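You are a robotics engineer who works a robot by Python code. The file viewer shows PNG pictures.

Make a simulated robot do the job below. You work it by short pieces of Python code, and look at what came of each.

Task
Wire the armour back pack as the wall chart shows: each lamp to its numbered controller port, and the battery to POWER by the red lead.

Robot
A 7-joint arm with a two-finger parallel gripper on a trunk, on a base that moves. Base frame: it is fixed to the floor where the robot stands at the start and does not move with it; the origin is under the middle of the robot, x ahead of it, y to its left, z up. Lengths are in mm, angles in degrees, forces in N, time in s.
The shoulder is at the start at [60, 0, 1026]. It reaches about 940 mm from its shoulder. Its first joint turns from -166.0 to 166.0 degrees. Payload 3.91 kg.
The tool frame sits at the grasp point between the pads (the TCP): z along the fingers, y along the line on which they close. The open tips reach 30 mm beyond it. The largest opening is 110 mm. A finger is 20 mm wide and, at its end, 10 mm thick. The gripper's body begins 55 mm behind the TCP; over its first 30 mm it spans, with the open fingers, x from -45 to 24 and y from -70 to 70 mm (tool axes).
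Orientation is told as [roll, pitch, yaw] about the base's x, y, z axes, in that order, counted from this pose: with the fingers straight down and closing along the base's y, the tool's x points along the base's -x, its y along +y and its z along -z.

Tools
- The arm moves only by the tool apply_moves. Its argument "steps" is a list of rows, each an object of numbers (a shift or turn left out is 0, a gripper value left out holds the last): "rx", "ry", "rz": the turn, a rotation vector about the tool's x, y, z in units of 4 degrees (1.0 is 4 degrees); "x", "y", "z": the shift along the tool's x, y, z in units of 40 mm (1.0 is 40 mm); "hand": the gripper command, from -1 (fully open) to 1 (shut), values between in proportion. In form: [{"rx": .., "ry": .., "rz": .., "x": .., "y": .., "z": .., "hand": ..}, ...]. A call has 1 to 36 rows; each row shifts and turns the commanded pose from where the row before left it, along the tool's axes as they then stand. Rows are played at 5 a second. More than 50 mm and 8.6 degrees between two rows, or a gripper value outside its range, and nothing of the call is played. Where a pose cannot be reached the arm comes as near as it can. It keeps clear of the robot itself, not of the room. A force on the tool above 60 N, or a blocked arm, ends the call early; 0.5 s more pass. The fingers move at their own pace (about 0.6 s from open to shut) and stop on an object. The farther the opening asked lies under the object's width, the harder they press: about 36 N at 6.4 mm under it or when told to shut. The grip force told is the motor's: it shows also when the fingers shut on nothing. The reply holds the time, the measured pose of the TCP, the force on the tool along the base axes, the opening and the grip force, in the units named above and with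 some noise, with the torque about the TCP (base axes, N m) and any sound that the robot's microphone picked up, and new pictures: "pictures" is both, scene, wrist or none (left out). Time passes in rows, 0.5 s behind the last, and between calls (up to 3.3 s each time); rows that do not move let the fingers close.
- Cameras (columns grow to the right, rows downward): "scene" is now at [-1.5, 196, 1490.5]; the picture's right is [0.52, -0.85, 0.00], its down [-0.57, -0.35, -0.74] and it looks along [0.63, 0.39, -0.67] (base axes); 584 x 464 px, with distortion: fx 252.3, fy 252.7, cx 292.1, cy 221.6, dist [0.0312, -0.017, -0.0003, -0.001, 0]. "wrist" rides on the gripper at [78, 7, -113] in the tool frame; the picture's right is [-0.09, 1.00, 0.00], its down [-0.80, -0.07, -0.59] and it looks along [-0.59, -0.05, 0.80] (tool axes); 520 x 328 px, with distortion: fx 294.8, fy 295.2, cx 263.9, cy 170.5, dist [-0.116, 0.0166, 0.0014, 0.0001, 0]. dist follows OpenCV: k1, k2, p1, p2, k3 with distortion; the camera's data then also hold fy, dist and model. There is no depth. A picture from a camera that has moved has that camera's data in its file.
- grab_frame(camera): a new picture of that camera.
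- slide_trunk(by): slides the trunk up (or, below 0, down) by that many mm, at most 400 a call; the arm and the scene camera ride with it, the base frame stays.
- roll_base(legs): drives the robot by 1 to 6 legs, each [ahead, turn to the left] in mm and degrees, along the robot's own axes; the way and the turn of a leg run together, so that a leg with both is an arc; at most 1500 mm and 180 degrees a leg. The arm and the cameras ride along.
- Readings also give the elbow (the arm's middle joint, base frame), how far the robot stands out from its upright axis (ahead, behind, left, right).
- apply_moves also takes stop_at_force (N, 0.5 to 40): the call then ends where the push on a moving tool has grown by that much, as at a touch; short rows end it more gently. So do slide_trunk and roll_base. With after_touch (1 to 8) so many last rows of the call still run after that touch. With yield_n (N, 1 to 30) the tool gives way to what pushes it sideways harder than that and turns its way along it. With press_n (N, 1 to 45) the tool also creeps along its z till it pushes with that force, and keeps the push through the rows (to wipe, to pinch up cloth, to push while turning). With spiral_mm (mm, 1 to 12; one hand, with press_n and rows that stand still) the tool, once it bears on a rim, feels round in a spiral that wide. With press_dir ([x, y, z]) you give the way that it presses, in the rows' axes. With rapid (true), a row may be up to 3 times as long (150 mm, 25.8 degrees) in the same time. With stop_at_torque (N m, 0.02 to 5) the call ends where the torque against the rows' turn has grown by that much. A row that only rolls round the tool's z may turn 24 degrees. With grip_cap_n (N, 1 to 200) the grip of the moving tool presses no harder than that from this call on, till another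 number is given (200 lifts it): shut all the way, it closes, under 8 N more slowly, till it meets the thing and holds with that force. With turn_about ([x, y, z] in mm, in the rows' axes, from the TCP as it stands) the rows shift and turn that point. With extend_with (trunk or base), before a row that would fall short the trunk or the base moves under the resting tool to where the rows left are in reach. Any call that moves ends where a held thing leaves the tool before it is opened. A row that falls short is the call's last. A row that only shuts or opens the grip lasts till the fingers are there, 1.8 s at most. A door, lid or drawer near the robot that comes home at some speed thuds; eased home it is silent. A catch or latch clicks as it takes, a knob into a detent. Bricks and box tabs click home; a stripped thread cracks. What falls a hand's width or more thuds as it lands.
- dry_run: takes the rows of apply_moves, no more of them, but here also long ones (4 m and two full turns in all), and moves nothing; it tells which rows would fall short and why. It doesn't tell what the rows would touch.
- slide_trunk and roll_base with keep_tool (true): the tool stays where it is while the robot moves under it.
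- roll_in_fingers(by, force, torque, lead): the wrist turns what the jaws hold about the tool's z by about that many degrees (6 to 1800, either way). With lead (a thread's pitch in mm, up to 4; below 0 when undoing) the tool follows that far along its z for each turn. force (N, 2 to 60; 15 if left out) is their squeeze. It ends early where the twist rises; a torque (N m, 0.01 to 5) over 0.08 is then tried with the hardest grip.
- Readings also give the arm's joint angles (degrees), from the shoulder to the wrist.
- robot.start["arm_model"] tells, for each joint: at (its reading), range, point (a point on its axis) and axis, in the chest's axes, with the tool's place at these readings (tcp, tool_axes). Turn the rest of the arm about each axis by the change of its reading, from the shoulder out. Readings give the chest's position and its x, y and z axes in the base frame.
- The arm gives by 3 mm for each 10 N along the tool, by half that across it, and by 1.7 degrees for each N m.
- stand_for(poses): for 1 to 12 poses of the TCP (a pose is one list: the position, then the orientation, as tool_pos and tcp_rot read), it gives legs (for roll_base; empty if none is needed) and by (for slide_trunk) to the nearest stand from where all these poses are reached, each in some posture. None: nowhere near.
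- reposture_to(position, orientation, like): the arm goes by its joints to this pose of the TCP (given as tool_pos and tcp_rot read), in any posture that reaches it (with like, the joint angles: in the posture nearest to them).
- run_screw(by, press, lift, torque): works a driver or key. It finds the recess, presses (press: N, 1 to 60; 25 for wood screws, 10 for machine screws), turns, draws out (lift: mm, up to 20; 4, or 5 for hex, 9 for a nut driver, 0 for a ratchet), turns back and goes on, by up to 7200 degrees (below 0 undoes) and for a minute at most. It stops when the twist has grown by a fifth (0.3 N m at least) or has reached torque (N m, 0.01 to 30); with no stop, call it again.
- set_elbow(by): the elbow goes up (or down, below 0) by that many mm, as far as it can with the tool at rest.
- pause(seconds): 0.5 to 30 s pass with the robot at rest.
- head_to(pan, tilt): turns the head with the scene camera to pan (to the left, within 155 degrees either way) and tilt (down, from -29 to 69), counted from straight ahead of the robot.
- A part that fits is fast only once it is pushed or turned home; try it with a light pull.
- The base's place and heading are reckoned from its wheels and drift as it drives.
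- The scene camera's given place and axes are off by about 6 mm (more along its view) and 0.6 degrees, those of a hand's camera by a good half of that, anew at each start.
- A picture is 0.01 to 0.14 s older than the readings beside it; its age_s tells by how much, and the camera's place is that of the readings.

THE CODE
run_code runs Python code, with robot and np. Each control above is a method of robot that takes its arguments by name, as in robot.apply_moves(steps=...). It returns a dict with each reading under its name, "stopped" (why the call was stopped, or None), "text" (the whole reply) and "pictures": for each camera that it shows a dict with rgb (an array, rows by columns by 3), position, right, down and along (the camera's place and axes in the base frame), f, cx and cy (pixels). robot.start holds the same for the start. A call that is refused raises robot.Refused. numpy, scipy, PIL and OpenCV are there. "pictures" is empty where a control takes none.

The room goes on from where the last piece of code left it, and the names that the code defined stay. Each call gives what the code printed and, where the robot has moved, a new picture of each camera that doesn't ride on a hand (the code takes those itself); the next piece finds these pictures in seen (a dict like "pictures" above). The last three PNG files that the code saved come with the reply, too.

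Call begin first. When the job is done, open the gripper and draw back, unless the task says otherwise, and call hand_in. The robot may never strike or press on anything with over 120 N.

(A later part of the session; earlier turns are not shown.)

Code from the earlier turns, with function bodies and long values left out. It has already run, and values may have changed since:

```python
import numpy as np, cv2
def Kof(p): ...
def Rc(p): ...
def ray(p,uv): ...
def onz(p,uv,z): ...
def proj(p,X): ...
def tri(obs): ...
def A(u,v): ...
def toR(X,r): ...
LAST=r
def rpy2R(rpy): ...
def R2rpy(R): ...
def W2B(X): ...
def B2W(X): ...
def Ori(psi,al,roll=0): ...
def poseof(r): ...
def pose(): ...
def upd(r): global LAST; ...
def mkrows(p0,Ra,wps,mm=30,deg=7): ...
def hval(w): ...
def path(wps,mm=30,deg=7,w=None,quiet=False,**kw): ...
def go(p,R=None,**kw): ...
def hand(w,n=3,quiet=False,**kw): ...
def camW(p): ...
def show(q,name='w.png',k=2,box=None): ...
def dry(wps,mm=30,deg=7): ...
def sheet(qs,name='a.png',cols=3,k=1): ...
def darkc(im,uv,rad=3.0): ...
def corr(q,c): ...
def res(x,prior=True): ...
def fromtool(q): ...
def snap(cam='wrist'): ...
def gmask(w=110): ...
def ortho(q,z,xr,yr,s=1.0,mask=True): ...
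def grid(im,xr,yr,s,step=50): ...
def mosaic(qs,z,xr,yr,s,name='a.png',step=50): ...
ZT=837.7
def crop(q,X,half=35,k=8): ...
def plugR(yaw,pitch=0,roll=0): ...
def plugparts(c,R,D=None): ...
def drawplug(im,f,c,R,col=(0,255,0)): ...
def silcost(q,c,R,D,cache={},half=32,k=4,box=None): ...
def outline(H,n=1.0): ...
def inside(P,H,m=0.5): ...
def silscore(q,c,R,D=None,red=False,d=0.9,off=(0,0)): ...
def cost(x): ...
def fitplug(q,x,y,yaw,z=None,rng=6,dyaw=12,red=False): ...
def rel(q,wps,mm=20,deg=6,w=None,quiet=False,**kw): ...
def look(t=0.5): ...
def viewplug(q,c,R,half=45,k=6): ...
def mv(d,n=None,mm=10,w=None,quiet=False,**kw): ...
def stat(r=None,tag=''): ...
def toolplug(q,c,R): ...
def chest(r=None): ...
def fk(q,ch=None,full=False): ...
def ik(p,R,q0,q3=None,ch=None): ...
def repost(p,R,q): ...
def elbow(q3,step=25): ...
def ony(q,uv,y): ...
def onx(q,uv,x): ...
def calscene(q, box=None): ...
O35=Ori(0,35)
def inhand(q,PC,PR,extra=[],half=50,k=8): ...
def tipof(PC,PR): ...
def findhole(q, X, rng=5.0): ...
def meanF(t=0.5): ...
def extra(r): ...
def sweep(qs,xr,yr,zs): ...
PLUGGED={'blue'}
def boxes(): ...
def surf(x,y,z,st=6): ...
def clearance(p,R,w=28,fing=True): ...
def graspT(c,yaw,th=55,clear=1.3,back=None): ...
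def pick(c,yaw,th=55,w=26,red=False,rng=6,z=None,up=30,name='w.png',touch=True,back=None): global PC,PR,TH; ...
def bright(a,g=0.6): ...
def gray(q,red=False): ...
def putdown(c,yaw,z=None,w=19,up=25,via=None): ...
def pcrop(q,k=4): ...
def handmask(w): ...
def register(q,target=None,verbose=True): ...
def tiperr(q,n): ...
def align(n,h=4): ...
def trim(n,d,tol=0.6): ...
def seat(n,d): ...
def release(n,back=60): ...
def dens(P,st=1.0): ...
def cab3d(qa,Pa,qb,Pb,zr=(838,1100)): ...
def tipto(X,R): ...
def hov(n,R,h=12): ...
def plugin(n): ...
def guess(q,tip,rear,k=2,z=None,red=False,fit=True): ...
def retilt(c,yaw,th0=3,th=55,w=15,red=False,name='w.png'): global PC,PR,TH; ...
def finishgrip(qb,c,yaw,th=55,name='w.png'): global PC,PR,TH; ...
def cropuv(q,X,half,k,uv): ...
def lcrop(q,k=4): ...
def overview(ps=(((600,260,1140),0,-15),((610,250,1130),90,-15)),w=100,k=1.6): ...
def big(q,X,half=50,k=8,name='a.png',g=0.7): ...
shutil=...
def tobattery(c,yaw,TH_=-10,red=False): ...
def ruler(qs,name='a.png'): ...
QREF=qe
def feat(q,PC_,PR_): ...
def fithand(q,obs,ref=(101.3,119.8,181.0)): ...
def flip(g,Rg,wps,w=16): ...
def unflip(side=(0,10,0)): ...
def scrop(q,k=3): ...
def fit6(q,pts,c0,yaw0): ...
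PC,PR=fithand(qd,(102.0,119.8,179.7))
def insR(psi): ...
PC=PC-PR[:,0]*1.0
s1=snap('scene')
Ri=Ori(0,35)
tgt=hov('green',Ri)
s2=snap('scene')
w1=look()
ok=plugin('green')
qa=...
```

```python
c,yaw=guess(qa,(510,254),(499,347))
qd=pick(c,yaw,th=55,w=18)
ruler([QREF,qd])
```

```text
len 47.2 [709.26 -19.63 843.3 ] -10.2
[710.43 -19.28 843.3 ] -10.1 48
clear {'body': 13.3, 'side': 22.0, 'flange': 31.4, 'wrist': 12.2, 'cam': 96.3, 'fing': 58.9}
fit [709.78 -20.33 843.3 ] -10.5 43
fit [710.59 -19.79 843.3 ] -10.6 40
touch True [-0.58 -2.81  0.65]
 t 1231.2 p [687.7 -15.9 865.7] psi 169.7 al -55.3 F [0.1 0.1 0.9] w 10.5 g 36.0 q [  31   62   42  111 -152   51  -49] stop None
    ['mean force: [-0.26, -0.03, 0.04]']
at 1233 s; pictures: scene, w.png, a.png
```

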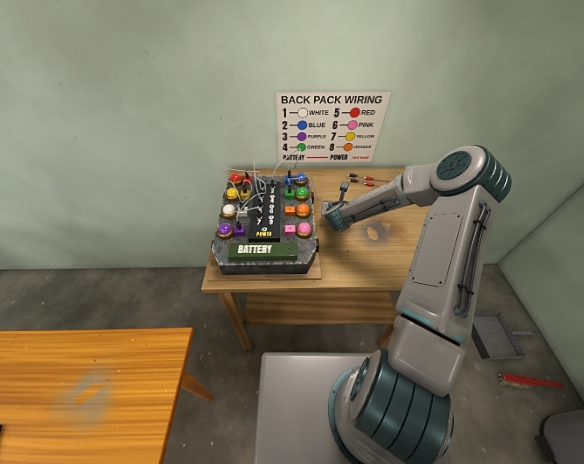

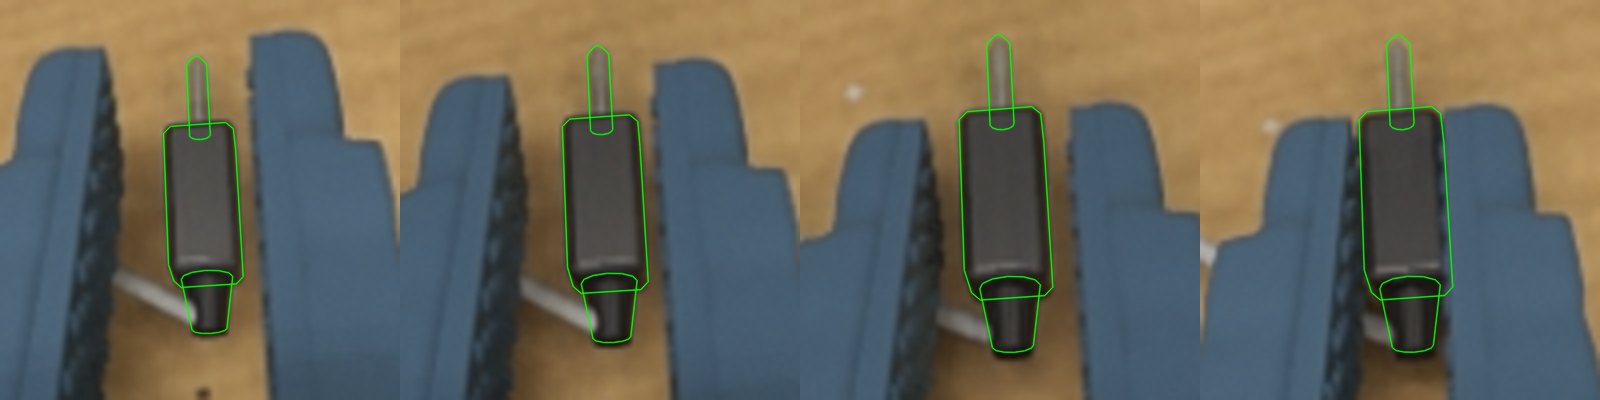

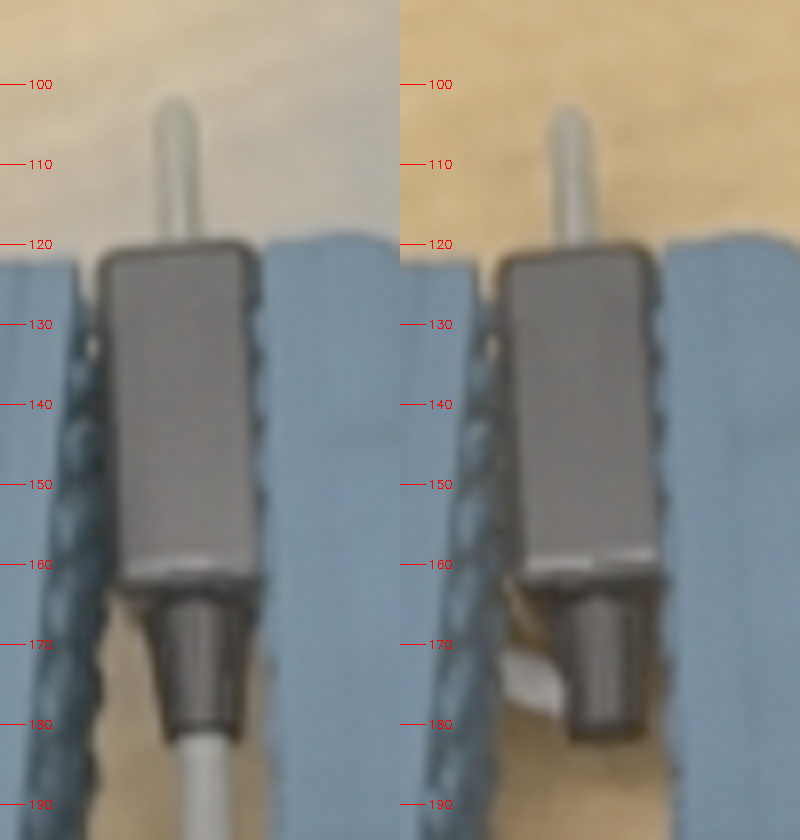

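```python
r=go((680,-20,1000),Ori(165,-45),mm=15)
elbow(15,step=16)
Ri=Ori(30,35);tgt=hov('p4',Ri);print(clearance(hov('p4',Ri,-15),Ri,18))
wp=[((660,0,1070),Ori(120,-15)),((630,30,1090),Ori(70,15)),((610,70,1080),Ri),(tgt+[-25,-70,25],Ri)]
r=path(wp,mm=15,deg=6)
r=path([(tgt+[-8,-20,8],Ri),(tgt,Ri)],mm=10,stop_at_force=3.5)
w2=look();show(w2,'w.png',1.6)
```

```text
t 1234.8 p [680.8 -21.1 999.9] psi 165.2 al -45.0 F [-0.5  0.5 -0.5] w 10.5 g 36.2 q [  29   40   42  110 -109   33  -73] stop None
 t 1236.9 p [680.5 -21.7 999.5] psi 165.0 al -45.2 F [ 0.4 -0.2  0. ] w 10.5 g 35.8 q [  10   33   15  110 -110   19  -62] stop None
{'body': 30.3, 'side': 62.3, 'flange': 76.6, 'wrist': 120.2, 'cam': 48.9, 'fing': 3.4}
 t 1243.9 p [ 621.8  143.1 1033.5] psi 30.0 al 34.8 F [-0.4 -1.2  1.1] w 10.5 g 36.1 q [  6  26  21 110  13  12 -32] stop None
 t 1247.5 p [ 647.4  214.  1003. ] psi 30.1 al 34.9 F [-0.1 -0.5 -0.7] w 10.5 g 36.5 q [-11  33  10 103  11  11 -23] stop None
at 1248 s; pictures: scene, w.png
```

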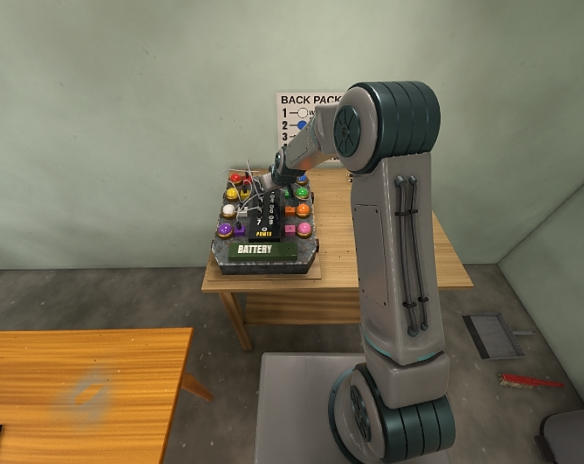

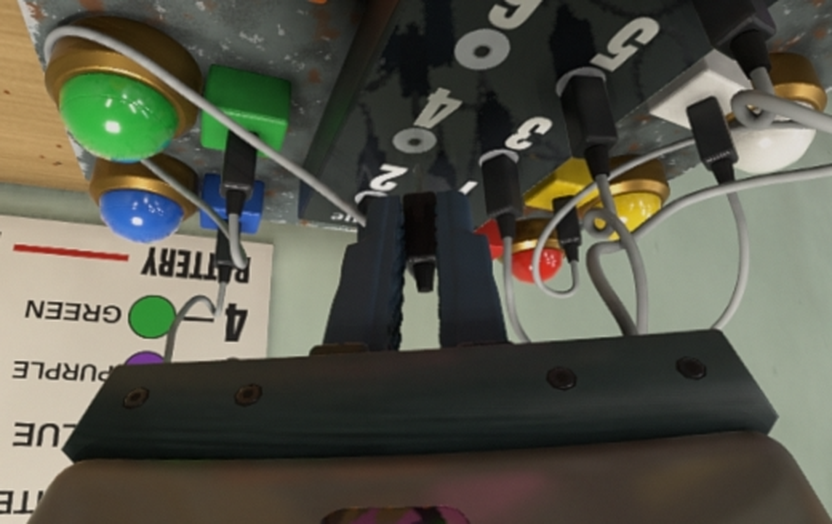

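```python
def release2(n,side=(-10,-50,50)):
    PLUGGED.add(n);hand(18,quiet=True)
    r=mv(-pose()[1][:,2]*60,mm=8,stop_at_force=3.5,quiet=True);q1=look()
    if not r['stopped']: r=mv(side,mm=10,stop_at_force=3.5,quiet=True)
    return q1,r
ok=plugin('p4');print(ok)
if ok:
    q1,r=release2('p4');stat()
    if not r['stopped']:
        r=go((590,120,1160),Ori(10,0),w=100,quiet=True);q2=look()
        r=path([((650,-150,1150),Ori(0,10)),((740,-260,1010),Ori(-10,25))],mm=25);qa=look();sheet([q2,qa],'a.png',cols=2,k=1.6)
```

```text
reg [-0.73 -1.31 -0.6  -0.03 -0.02  0.  ] {'p4': 0.0, 'p6': 0.1}
err [ 0.4  -0.92 -9.42]
reg [-1.05 -1.49 -1.21 -0.03 -0.04  0.05] {'p4': 0.1, 'p6': 0.2}
err [-0.79 -0.44 -4.9 ]
trim [-0.03  0.27 -4.62]
first False [-0.76  0.28  0.58] depth 3.5
7 ['heard: snap'] [-0.25 -1.17  9.81]
[(5.4, 3.2), (5.8, 4.7), (8.2, 3.9), (8.7, 5.5), (10.3, 8.0), (11.5, 9.8), (11.7, 10.8), (13.8, 9.8), (16.5, 10.2), (16.5, 12.7), (16.6, 15.7), (16.7, 17.6)] [ 0.55  0.93 17.65]
pull [ 0.15 -2.36 -3.58] depth 16.2
True
 t 1276.5 p [ 607.6  145.6 1077.8] psi 30.1 al 35.0 F [-0.4 -0.3 -0.4] w 17.9 g 0.1 q [  5  20  20 110  14  17 -30] stop None
 t 1283.2 p [ 736.9 -259.5 1011.6] psi -10.3 al 25.0 F [-0.4 -0.5 -0.4] w 99.6 g 0.1 q [ 21  49  -3  68  11  40 -19] stop None
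at 1284 s; pictures: scene, w.png, a.png
```

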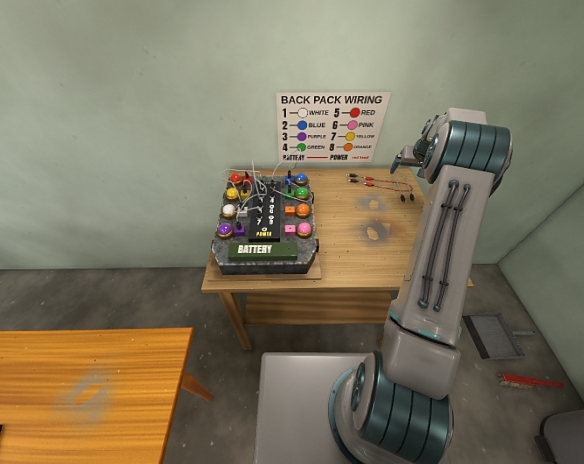

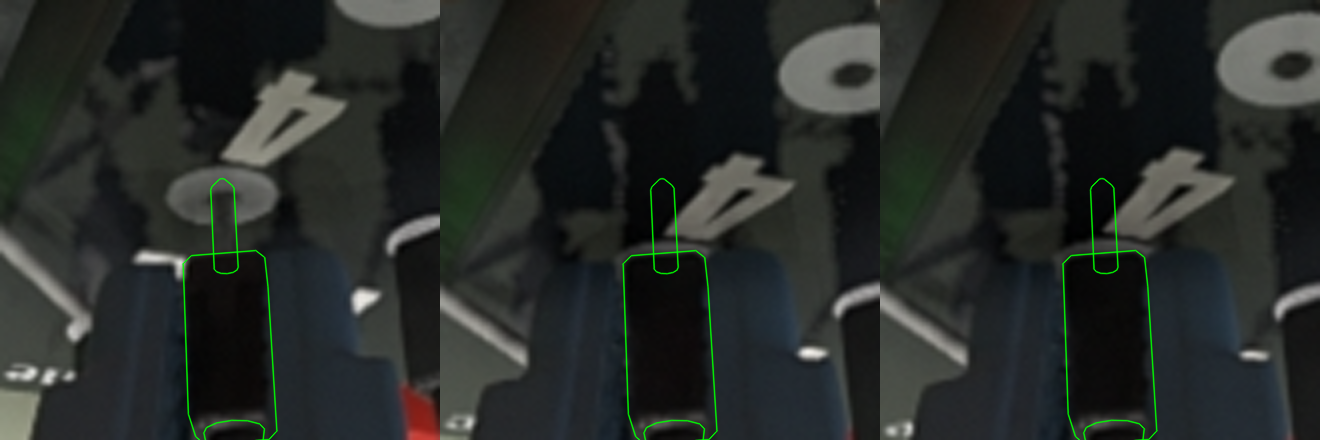

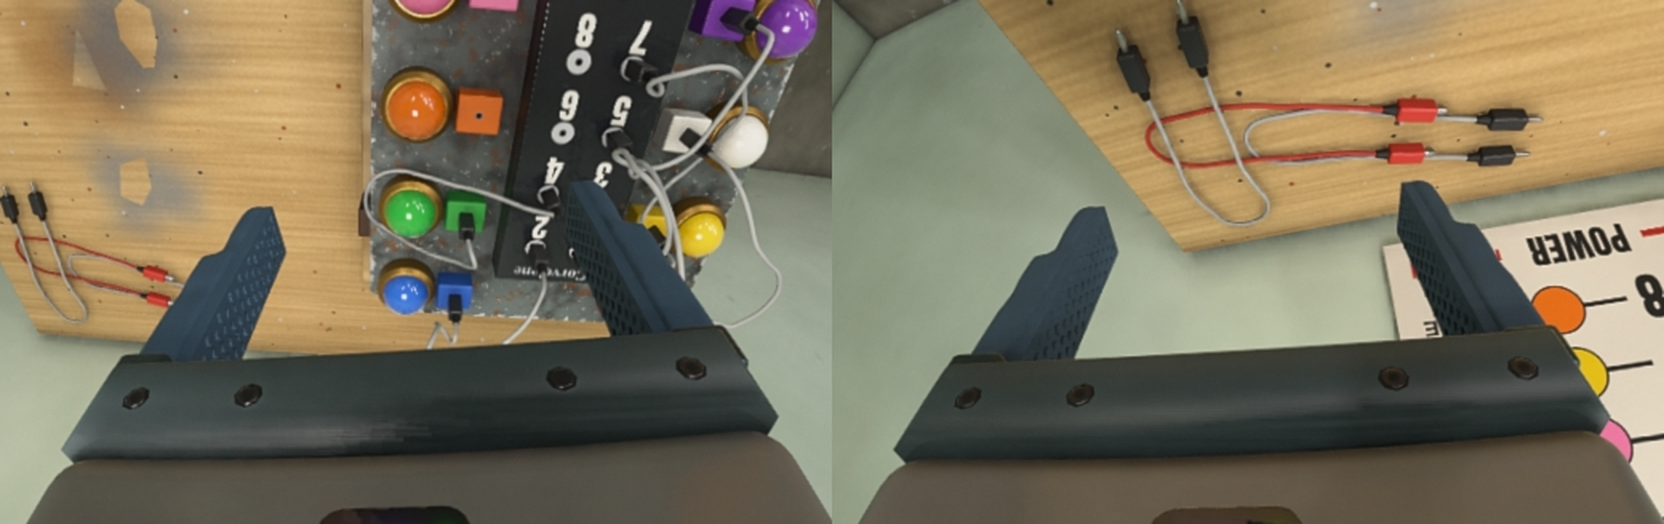

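```python
c,yaw,sc=fitplug(qa,770,-297,178,rng=9);print(c,yaw,sc)
qd=pick(c,yaw,th=-25,w=24)
shutil.copy('w.png','a.png')
R_=pose()[1]
putdown((610,-200),95,up=35,via=[((700,-280,920),R_),((630,-230,920),Ori(-60,25))])
r=path([((610,-215,960),Ori(-85,-10)),((610,-230,950),Ori(-85,-45))],w=40,quiet=True)
q=look();c,yaw,sc=fitplug(q,610,-200,95,rng=12,dyaw=24);print(c,yaw,sc);show(q,'w.png',1.6)
```

```text
[ 770.66 -296.57  843.3 ] 175.7000262670376 42.68050459541572
clear {'body': 72.1, 'side': 92.4, 'flange': 106.1, 'wrist': 149.6, 'cam': 81.4, 'fing': 99.0}
fit [ 768.86 -294.76  843.3 ] 175.9 38
fit [ 770.68 -296.07  843.3 ] 175.6 38
touch True [-0.65 -0.37  1.72]
 t 1292.2 p [ 757.3 -295.4  872.8] psi -4.4 al 25.0 F [-0.1 -0.4 -0.2] w 10.7 g 36.3 q [ 26  66   3  58  11  34 -30] stop None
    ['mean force: [0.09, 0.04, -0.1]']
 t 1300.2 p [ 609.3 -187.7  872.9] psi -84.9 al 24.8 F [0.1 0.3 0.8] w 10.7 g 35.5 q [-20  60 -47  94  28  33  56] stop stopped in row 8: the force on the tool changed by as much as was asked; the commanded pose now lies on the row's line, as far along as the tool got
down True [ 0.65 -0.12  2.82]
[ 618.91 -208.91  843.3 ] 130.9439427313445 12.762073277933045
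at 1306 s; pictures: scene, a.png, w.png
```

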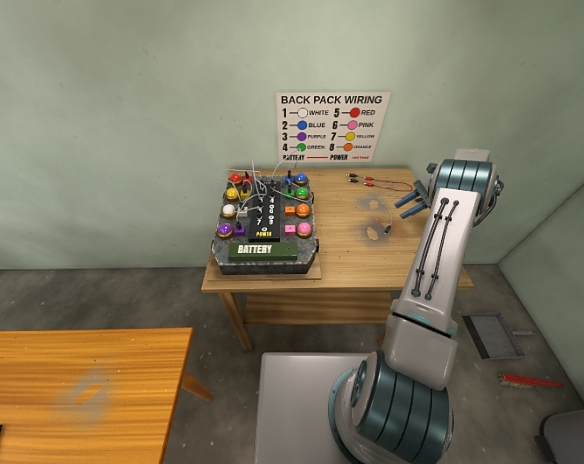

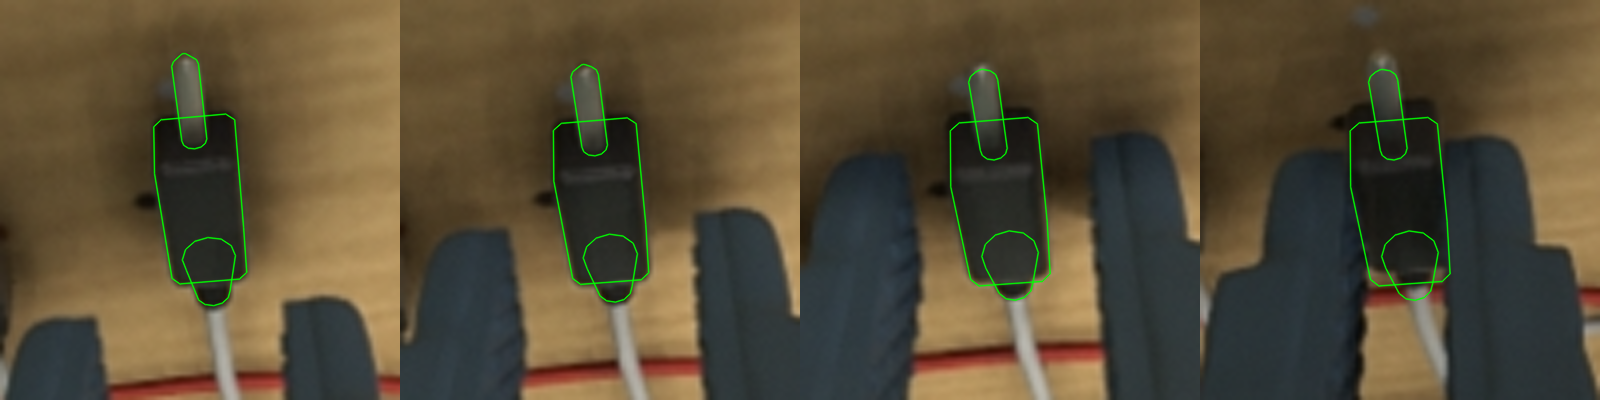

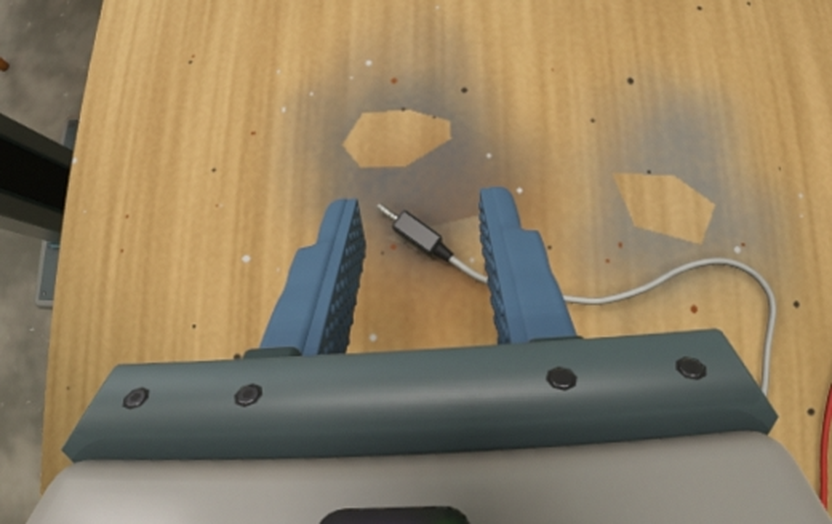

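```python
c,yaw=guess(q,(379,206),(450,258),k=1.6)
gp,gR=graspT(c,yaw,0);go(gp+[0,0,80],gR,quiet=True)
qd=pick(c,yaw,th=0,w=24)
shutil.copy('w.png','a.png')
putdown((540,-150),85,up=35,via=[((560,-170,900),Ori(-80,0)),((545,-160,895),Ori(-115,0))])
r=path([((540,-165,960),Ori(-80,-10)),((545,-180,950),Ori(-75,-45))],w=40,quiet=True)
q=look();show(q,'w.png',1.6);stat()
```

```text
len 48.0 [ 603.23 -192.25  843.3 ] 144.6
[ 602.42 -191.31  843.3 ] 144.1 31
clear {'body': 86.3, 'side': 86.3, 'flange': 131.3, 'wrist': 186.3, 'cam': 134.3, 'fing': 99.0}
fit [ 601.97 -194.86  843.3 ] 144.6 24
fit [ 602.65 -194.    843.3 ] 144.4 21
touch True [-0.09 -1.31 -0.2 ]
 t 1316.9 p [ 601.5 -195.2  870.6] psi -35.1 al -0.0 F [ 0.2 -0.4  0.6] w 10.9 g 35.9 q [  5  52 -22  89  25  44  -3] stop None
    ['mean force: [0.07, 0.28, 0.07]']
 t 1324.0 p [ 539.5 -149.8  871.1] psi -95.1 al -0.2 F [-0.6 -0.   1.2] w 10.9 g 35.9 q [ -8  48 -34 106  41  40  45] stop stopped in row 9: the force on the tool changed by as much as was asked; the commanded pose now lies on the row's line, as far along as the tool got
down True [-0.28 -0.64  2.1 ]
 t 1329.4 p [ 545.4 -181.5  948.1] psi -75.0 al -45.0 F [0.6 0.1 0.5] w 40.1 g 0.1 q [ 19  54 -20  78  42  92  23] stop None
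    ['mean force: [-0.13, 0.29, 0.1]']
at 1329 s; pictures: scene, a.png, w.png
```

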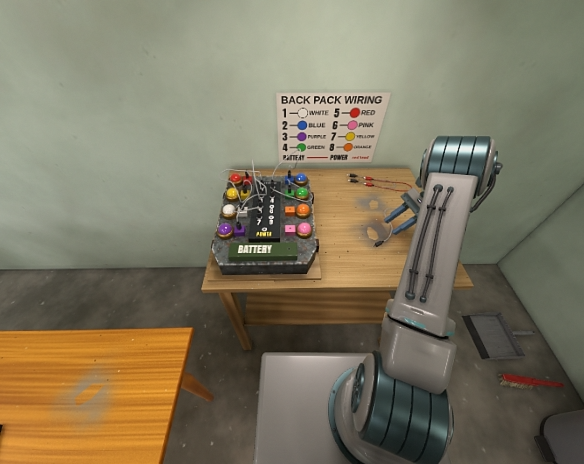

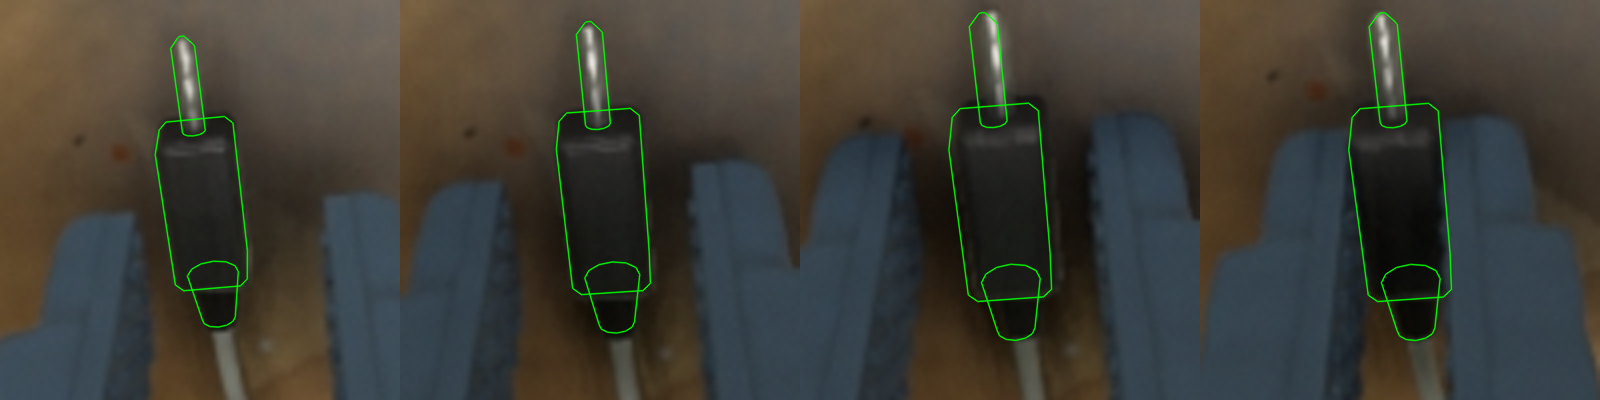

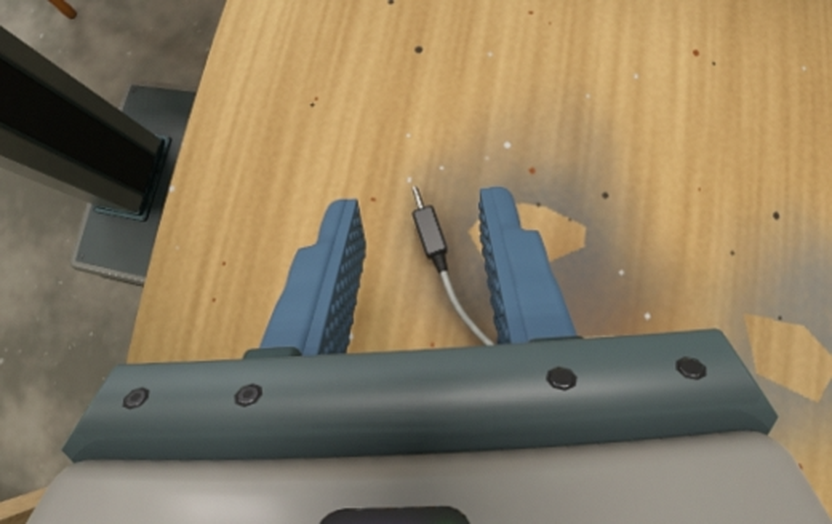

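```python
stat()
show(q,'a.png',1.6)
```

```text
 t 1329.4 p [ 545.4 -181.5  948.1] psi -75.0 al -45.0 F [0.6 0.1 0.5] w 40.1 g 0.1 q [ 19  54 -20  78  42  92  23] stop None
    ['mean force: [-0.13, 0.29, 0.1]']
at 1329 s; pictures: a.png
```

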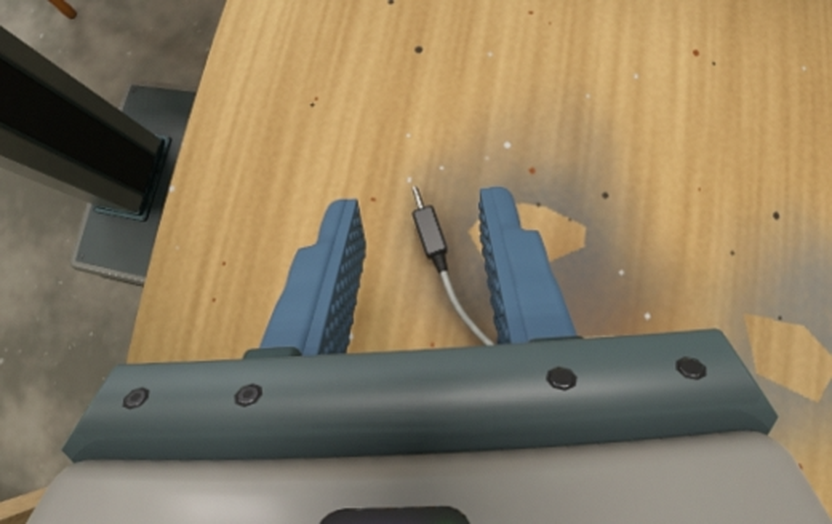

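```python
c,yaw=guess(q,(416,186),(443,272),k=1.6)
gp,gR=graspT(c,yaw,55);print(gp,clearance(gp,gR,24))
print(ik(gp,gR,np.array(LAST['joint angles'])))
s=snap('scene');show(s,'s.png',2)
```

```text
len 49.3 [ 539.03 -144.15  843.3 ] 118.4
[ 538.1  -143.47  843.3 ] 119.7 35
[ 548.47 -162.64  865.05] {'body': 39.2, 'side': 22.0, 'flange': 51.9, 'wrist': 71.2, 'cam': 135.6, 'fing': 99.0}
(array([ 20.17,  70.06, -15.44,  64.21,  37.22, 100.68,  15.94]), np.float64(5.267911093375237e-05))
at 1329 s; pictures: s.png
```

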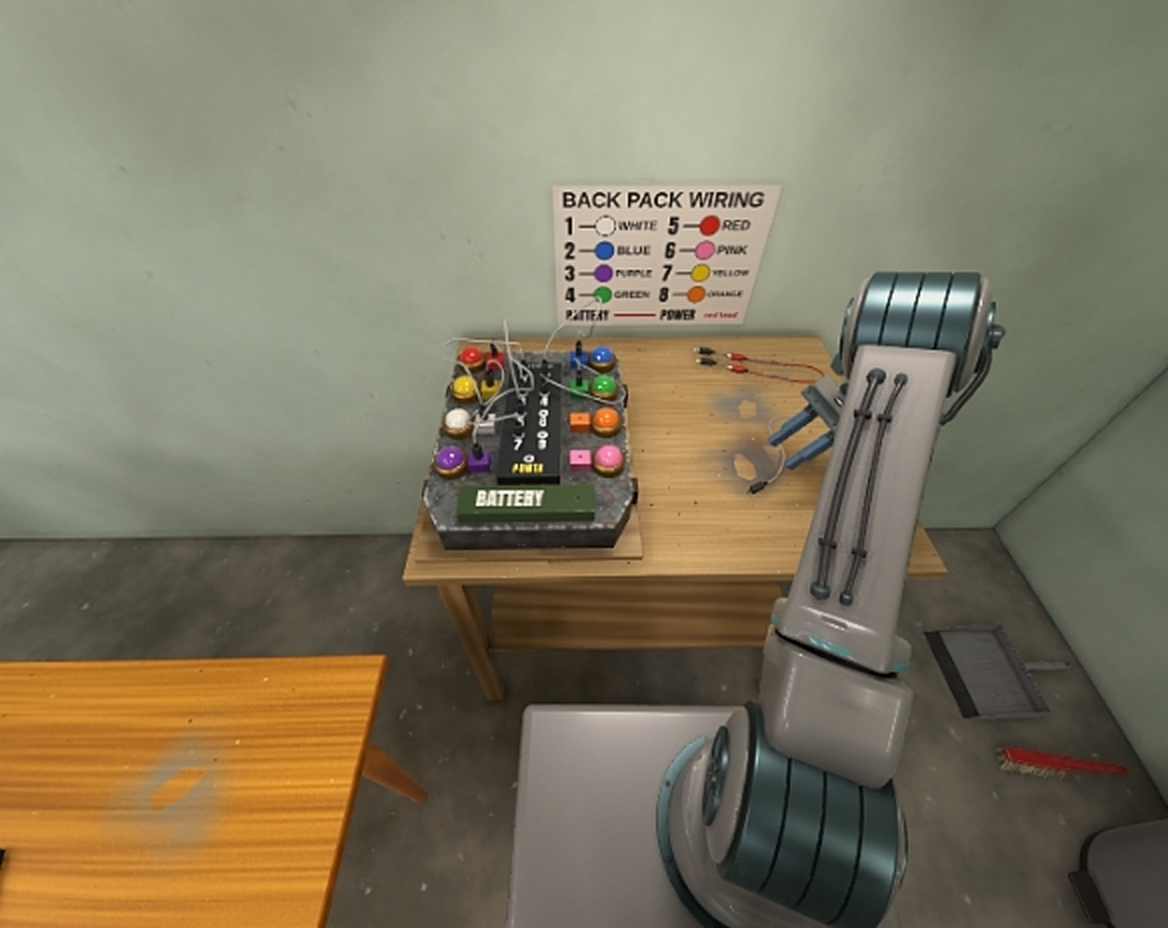

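```python
qd=pick(c,yaw,th=55,w=24)
stat();ruler([QREF,qd])
```

```text
clear {'body': 39.2, 'side': 22.0, 'flange': 51.9, 'wrist': 71.2, 'cam': 135.6, 'fing': 99.0}
fit [ 535.39 -143.29  843.3 ] 119.9 41
fit [ 535.35 -144.52  843.3 ] 119.7 38
touch True [-0.94 -1.31  1.05]
 t 1337.2 p [ 544.8 -163.3  866.7] psi -60.3 al -54.7 F [-0.2  0.2  0.2] w 10.5 g 36.1 q [ 20  69 -16  65  37 100  15] stop None
    ['mean force: [0.03, 0.11, -0.16]']
 t 1338.6 p [ 546.3 -163.   877.4] psi -60.3 al -54.7 F [ 0.  -0.2  0.4] w 10.5 g 35.7 q [ 20  68 -16  66  37 101  16] stop None
    ['mean force: [0.03, 0.33, -0.13]']
at 1339 s; pictures: scene, w.png, a.png
```

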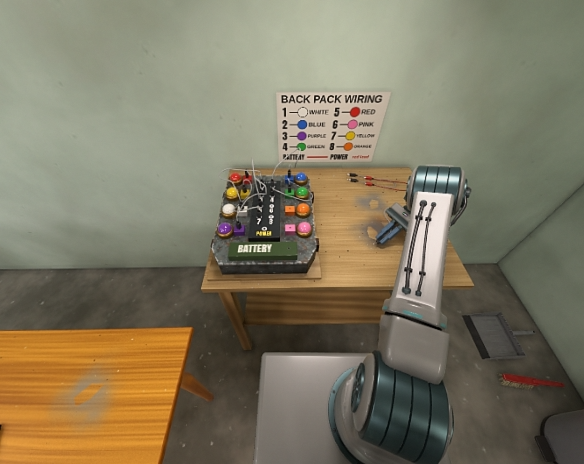

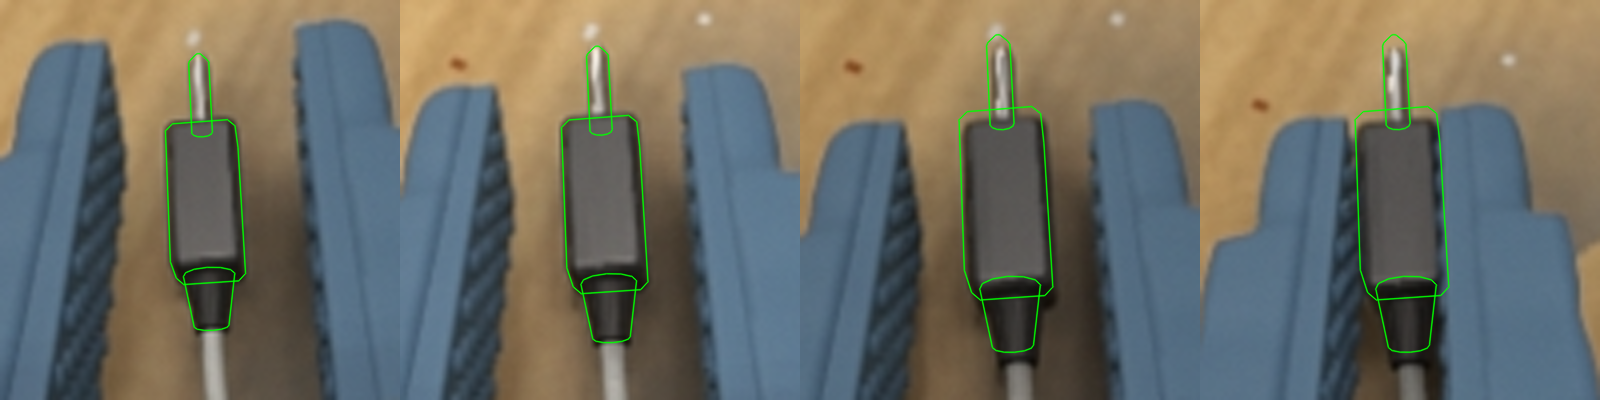

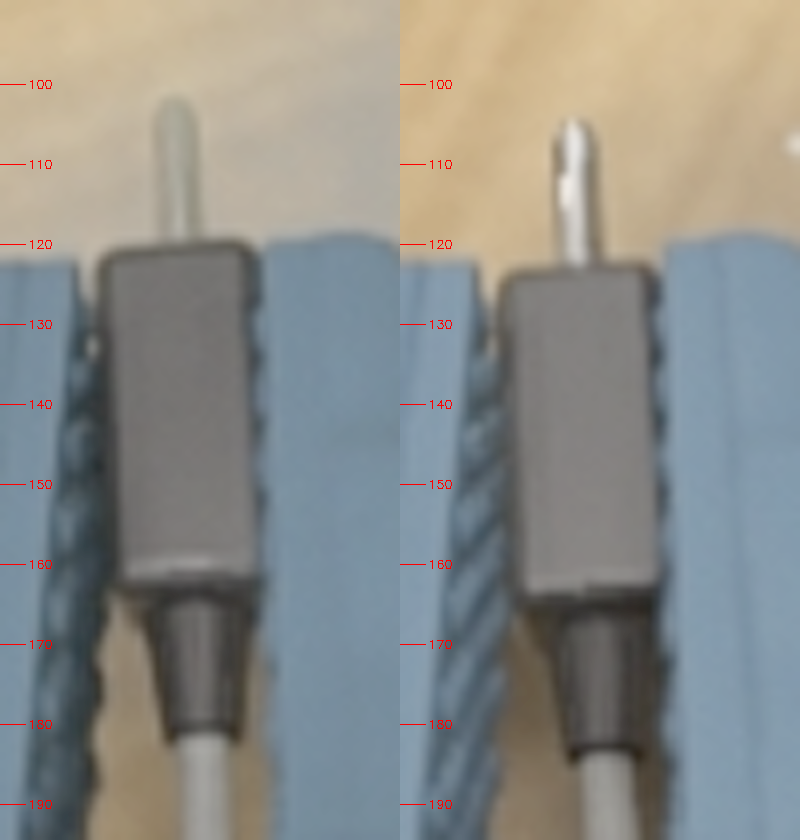

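```python
PC,PR=fithand(qd,(104.0,122.7,183.2))
wps=[((570,-175,950),Ori(-58,-25)),((610,-180,1010),Ori(-45,20)),((620,-170,1060),Ori(-20,35))]
print(dry(wps))
r=path(wps,mm=20,deg=6);q=look();s=snap('scene');sheet([scrop(s,3)],'s.png',cols=1);show(q,'w.png',1.6)
```

```text
hand [-1.46  1.24 -0.26] [ 0.4  -1.01  0.56  0.31 -0.37]
every row is in reach
 t 1342.7 p [ 621.1 -172.4 1060.9] psi -19.9 al 34.9 F [-0.   0.2 -0.1] w 10.5 g 36.7 q [  3  23 -17 108  18  15 -12] stop None
at 1343 s; pictures: scene, s.png, w.png
```

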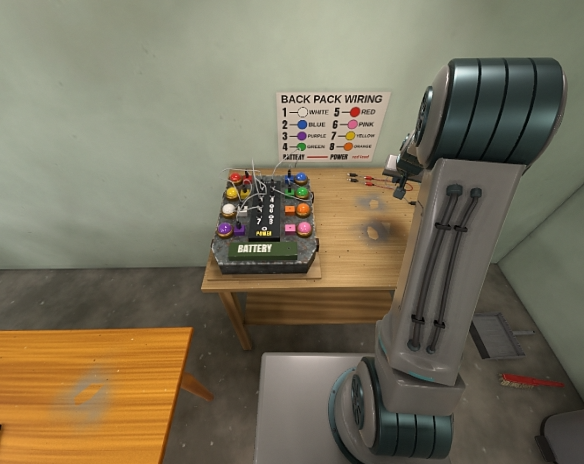

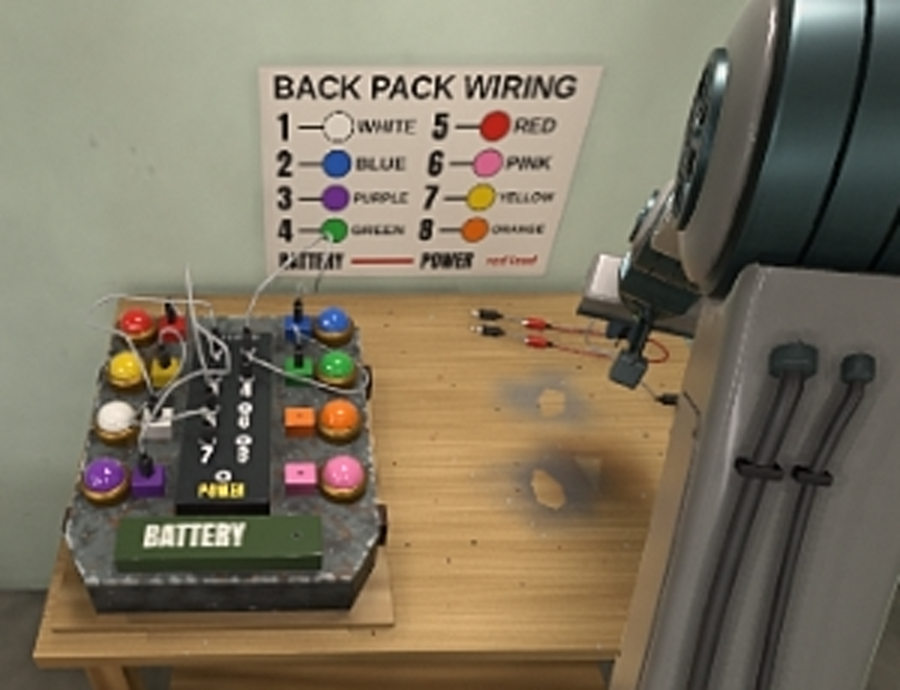

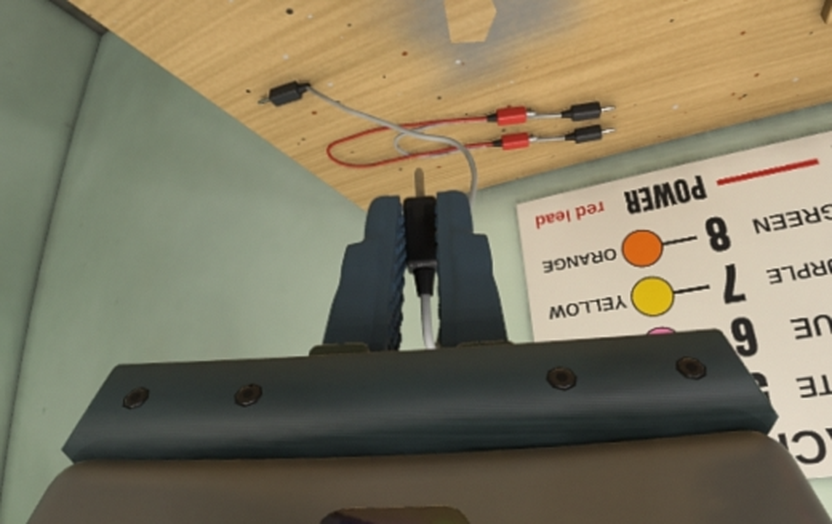

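```python
print(onz(q,(285/1.6,93/1.6),ZT+5))
wps=[((640,-170,1150),Ori(-10,35)),((645,-120,1220),O35),((645,-50,1220),O35)]
print(dry(wps))
r=path(wps,mm=15,deg=6);q=look(1.0);s=snap('scene');sheet([scrop(s,3)],'s.png',cols=1);show(q,'w.png',1.6)
```

```text
[ 739.77 -332.43  842.7 ]
every row is in reach
 t 1347.3 p [ 643.1  -47.6 1221.9] psi -0.0 al 34.6 F [-0.3  0.6 -0.4] w 10.5 g 35.7 q [ -2  13  -9  94   9  39 -12] stop None
at 1349 s; pictures: scene, s.png, w.png
```

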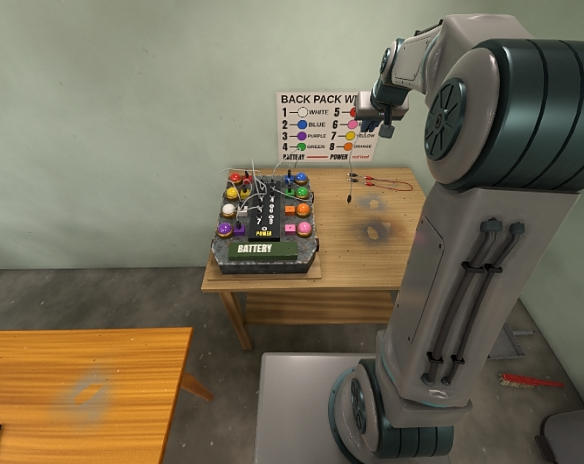

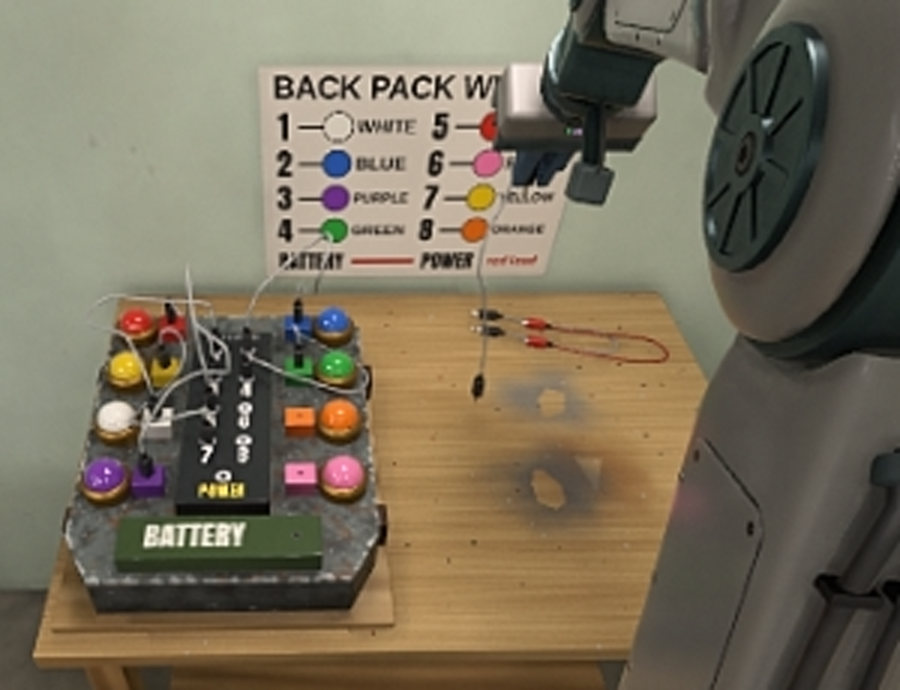

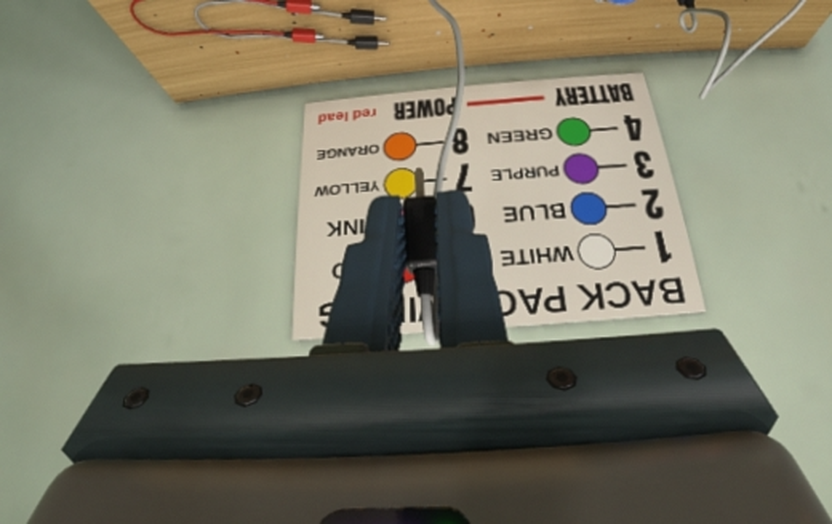

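```python
wps=[((650,-55,1180),O35),((610,-55,1140),Ori(0,30)),((560,-60,1085),Ori(0,22)),((510,-80,1020),Ori(0,15))]
print(dry(wps))
r=path(wps,mm=12,deg=6);q=look(.5);s=snap('scene');sheet([scrop(s,3)],'s.png',cols=1);show(q,'w.png',1.6)
```

```text
every row is in reach
 t 1354.6 p [ 513.5  -80.7 1016.8] psi 0.3 al 15.2 F [-0.1 -0.9 -1.5] w 10.5 g 35.9 q [  2  16 -10 121  13  28 -23] stop None
at 1355 s; pictures: scene, s.png, w.png
```

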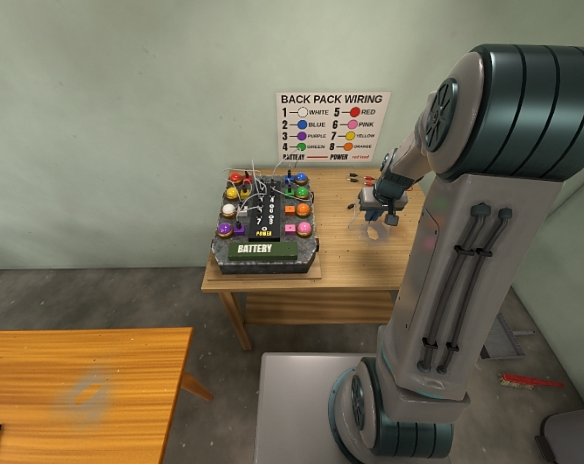

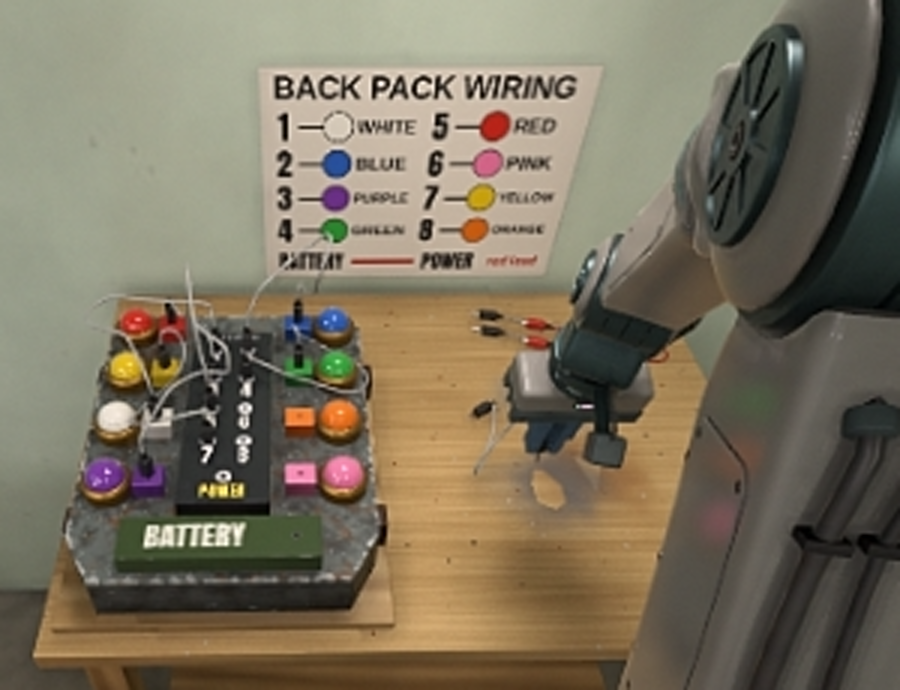

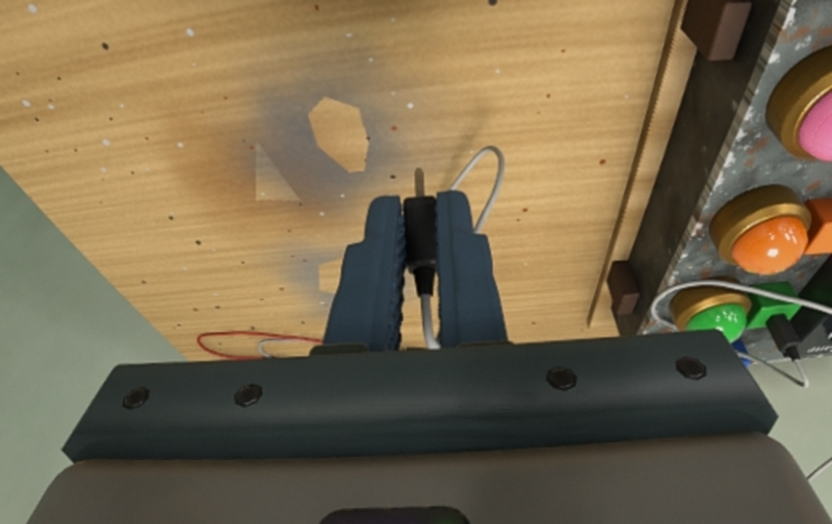

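```python
print(onz(s,(351,206.3),ZT+5))
wps=[((490,-130,985),Ori(0,15)),((465,-170,960),Ori(0,10)),((440,-200,950),Ori(0,5))]
print(dry(wps))
r=path(wps,mm=10,deg=6);q=look(.5);s=snap('scene');sheet([scrop(s,3)],'s.png',cols=1);show(q,'w.png',1.6)
```

```text
[720.41 -86.11 842.7 ]
every row is in reach
 t 1359.2 p [ 439.  -199.6  950.9] psi -0.2 al 5.3 F [ 0.  -0.9 -0.1] w 10.5 g 35.7 q [ 19  24 -11 123  14  30 -42] stop None
at 1360 s; pictures: scene, s.png, w.png
```

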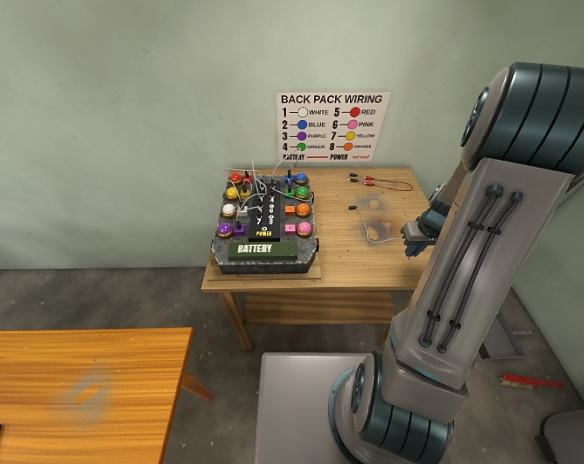

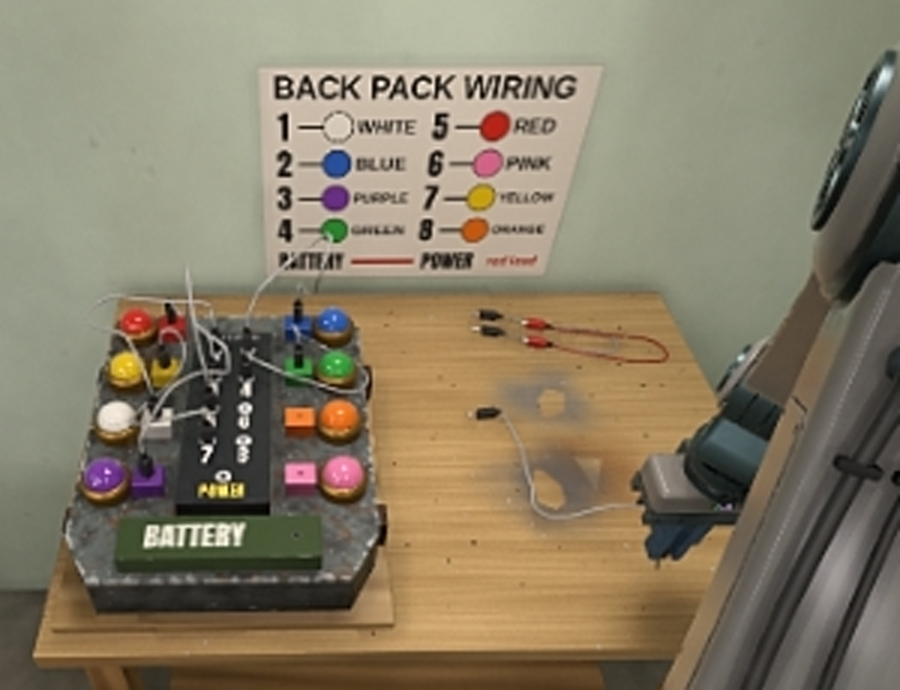

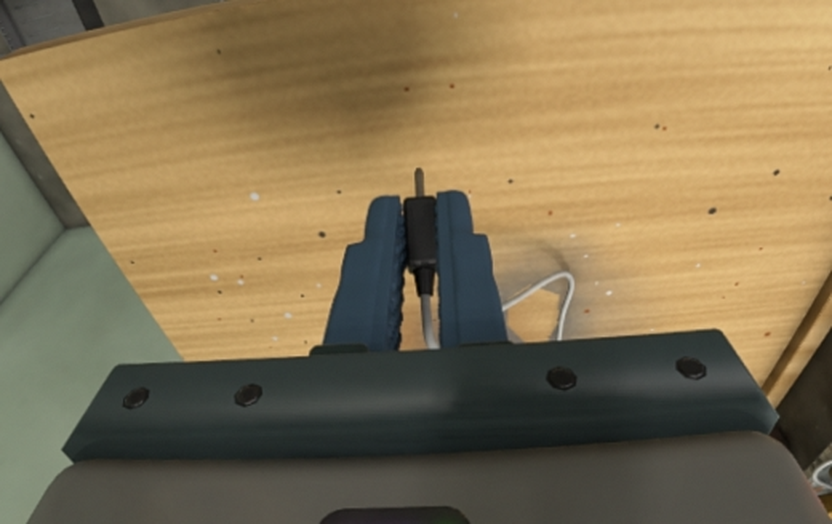

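```python
wps=[((420,-150,945),Ori(0,-20)),((365,-70,935),Ori(0,-40)),((310,-10,935),Ori(0,-50))]
print(dry(wps))
qq=np.array(LAST['joint angles'])
for p_,R_ in wps:
    qq,e=ik(np.array(p_,float),R_,qq);print(qq.round(),round(e,2),clearance(np.array(p_,float),R_,11))
```

```text
every row is in reach
[  5.  31. -17. 115.   2.  54. -23.] 0.0 {'body': 150.8, 'side': 143.6, 'flange': 187.6, 'wrist': 227.7, 'cam': 224.6, 'fing': 99.0}
[ -4.  36. -15. 118.   1.  67. -13.] 0.0 {'body': 93.9, 'side': 110.5, 'flange': 125.7, 'wrist': 131.4, 'cam': 187.9, 'fing': 99.0}
[ -9.  36. -12. 124.   4.  71.  -7.] 0.0 {'body': 63.2, 'side': 72.9, 'flange': 73.9, 'wrist': 80.7, 'cam': 161.4, 'fing': 99.0}
at 1360 s; pictures: scene
```

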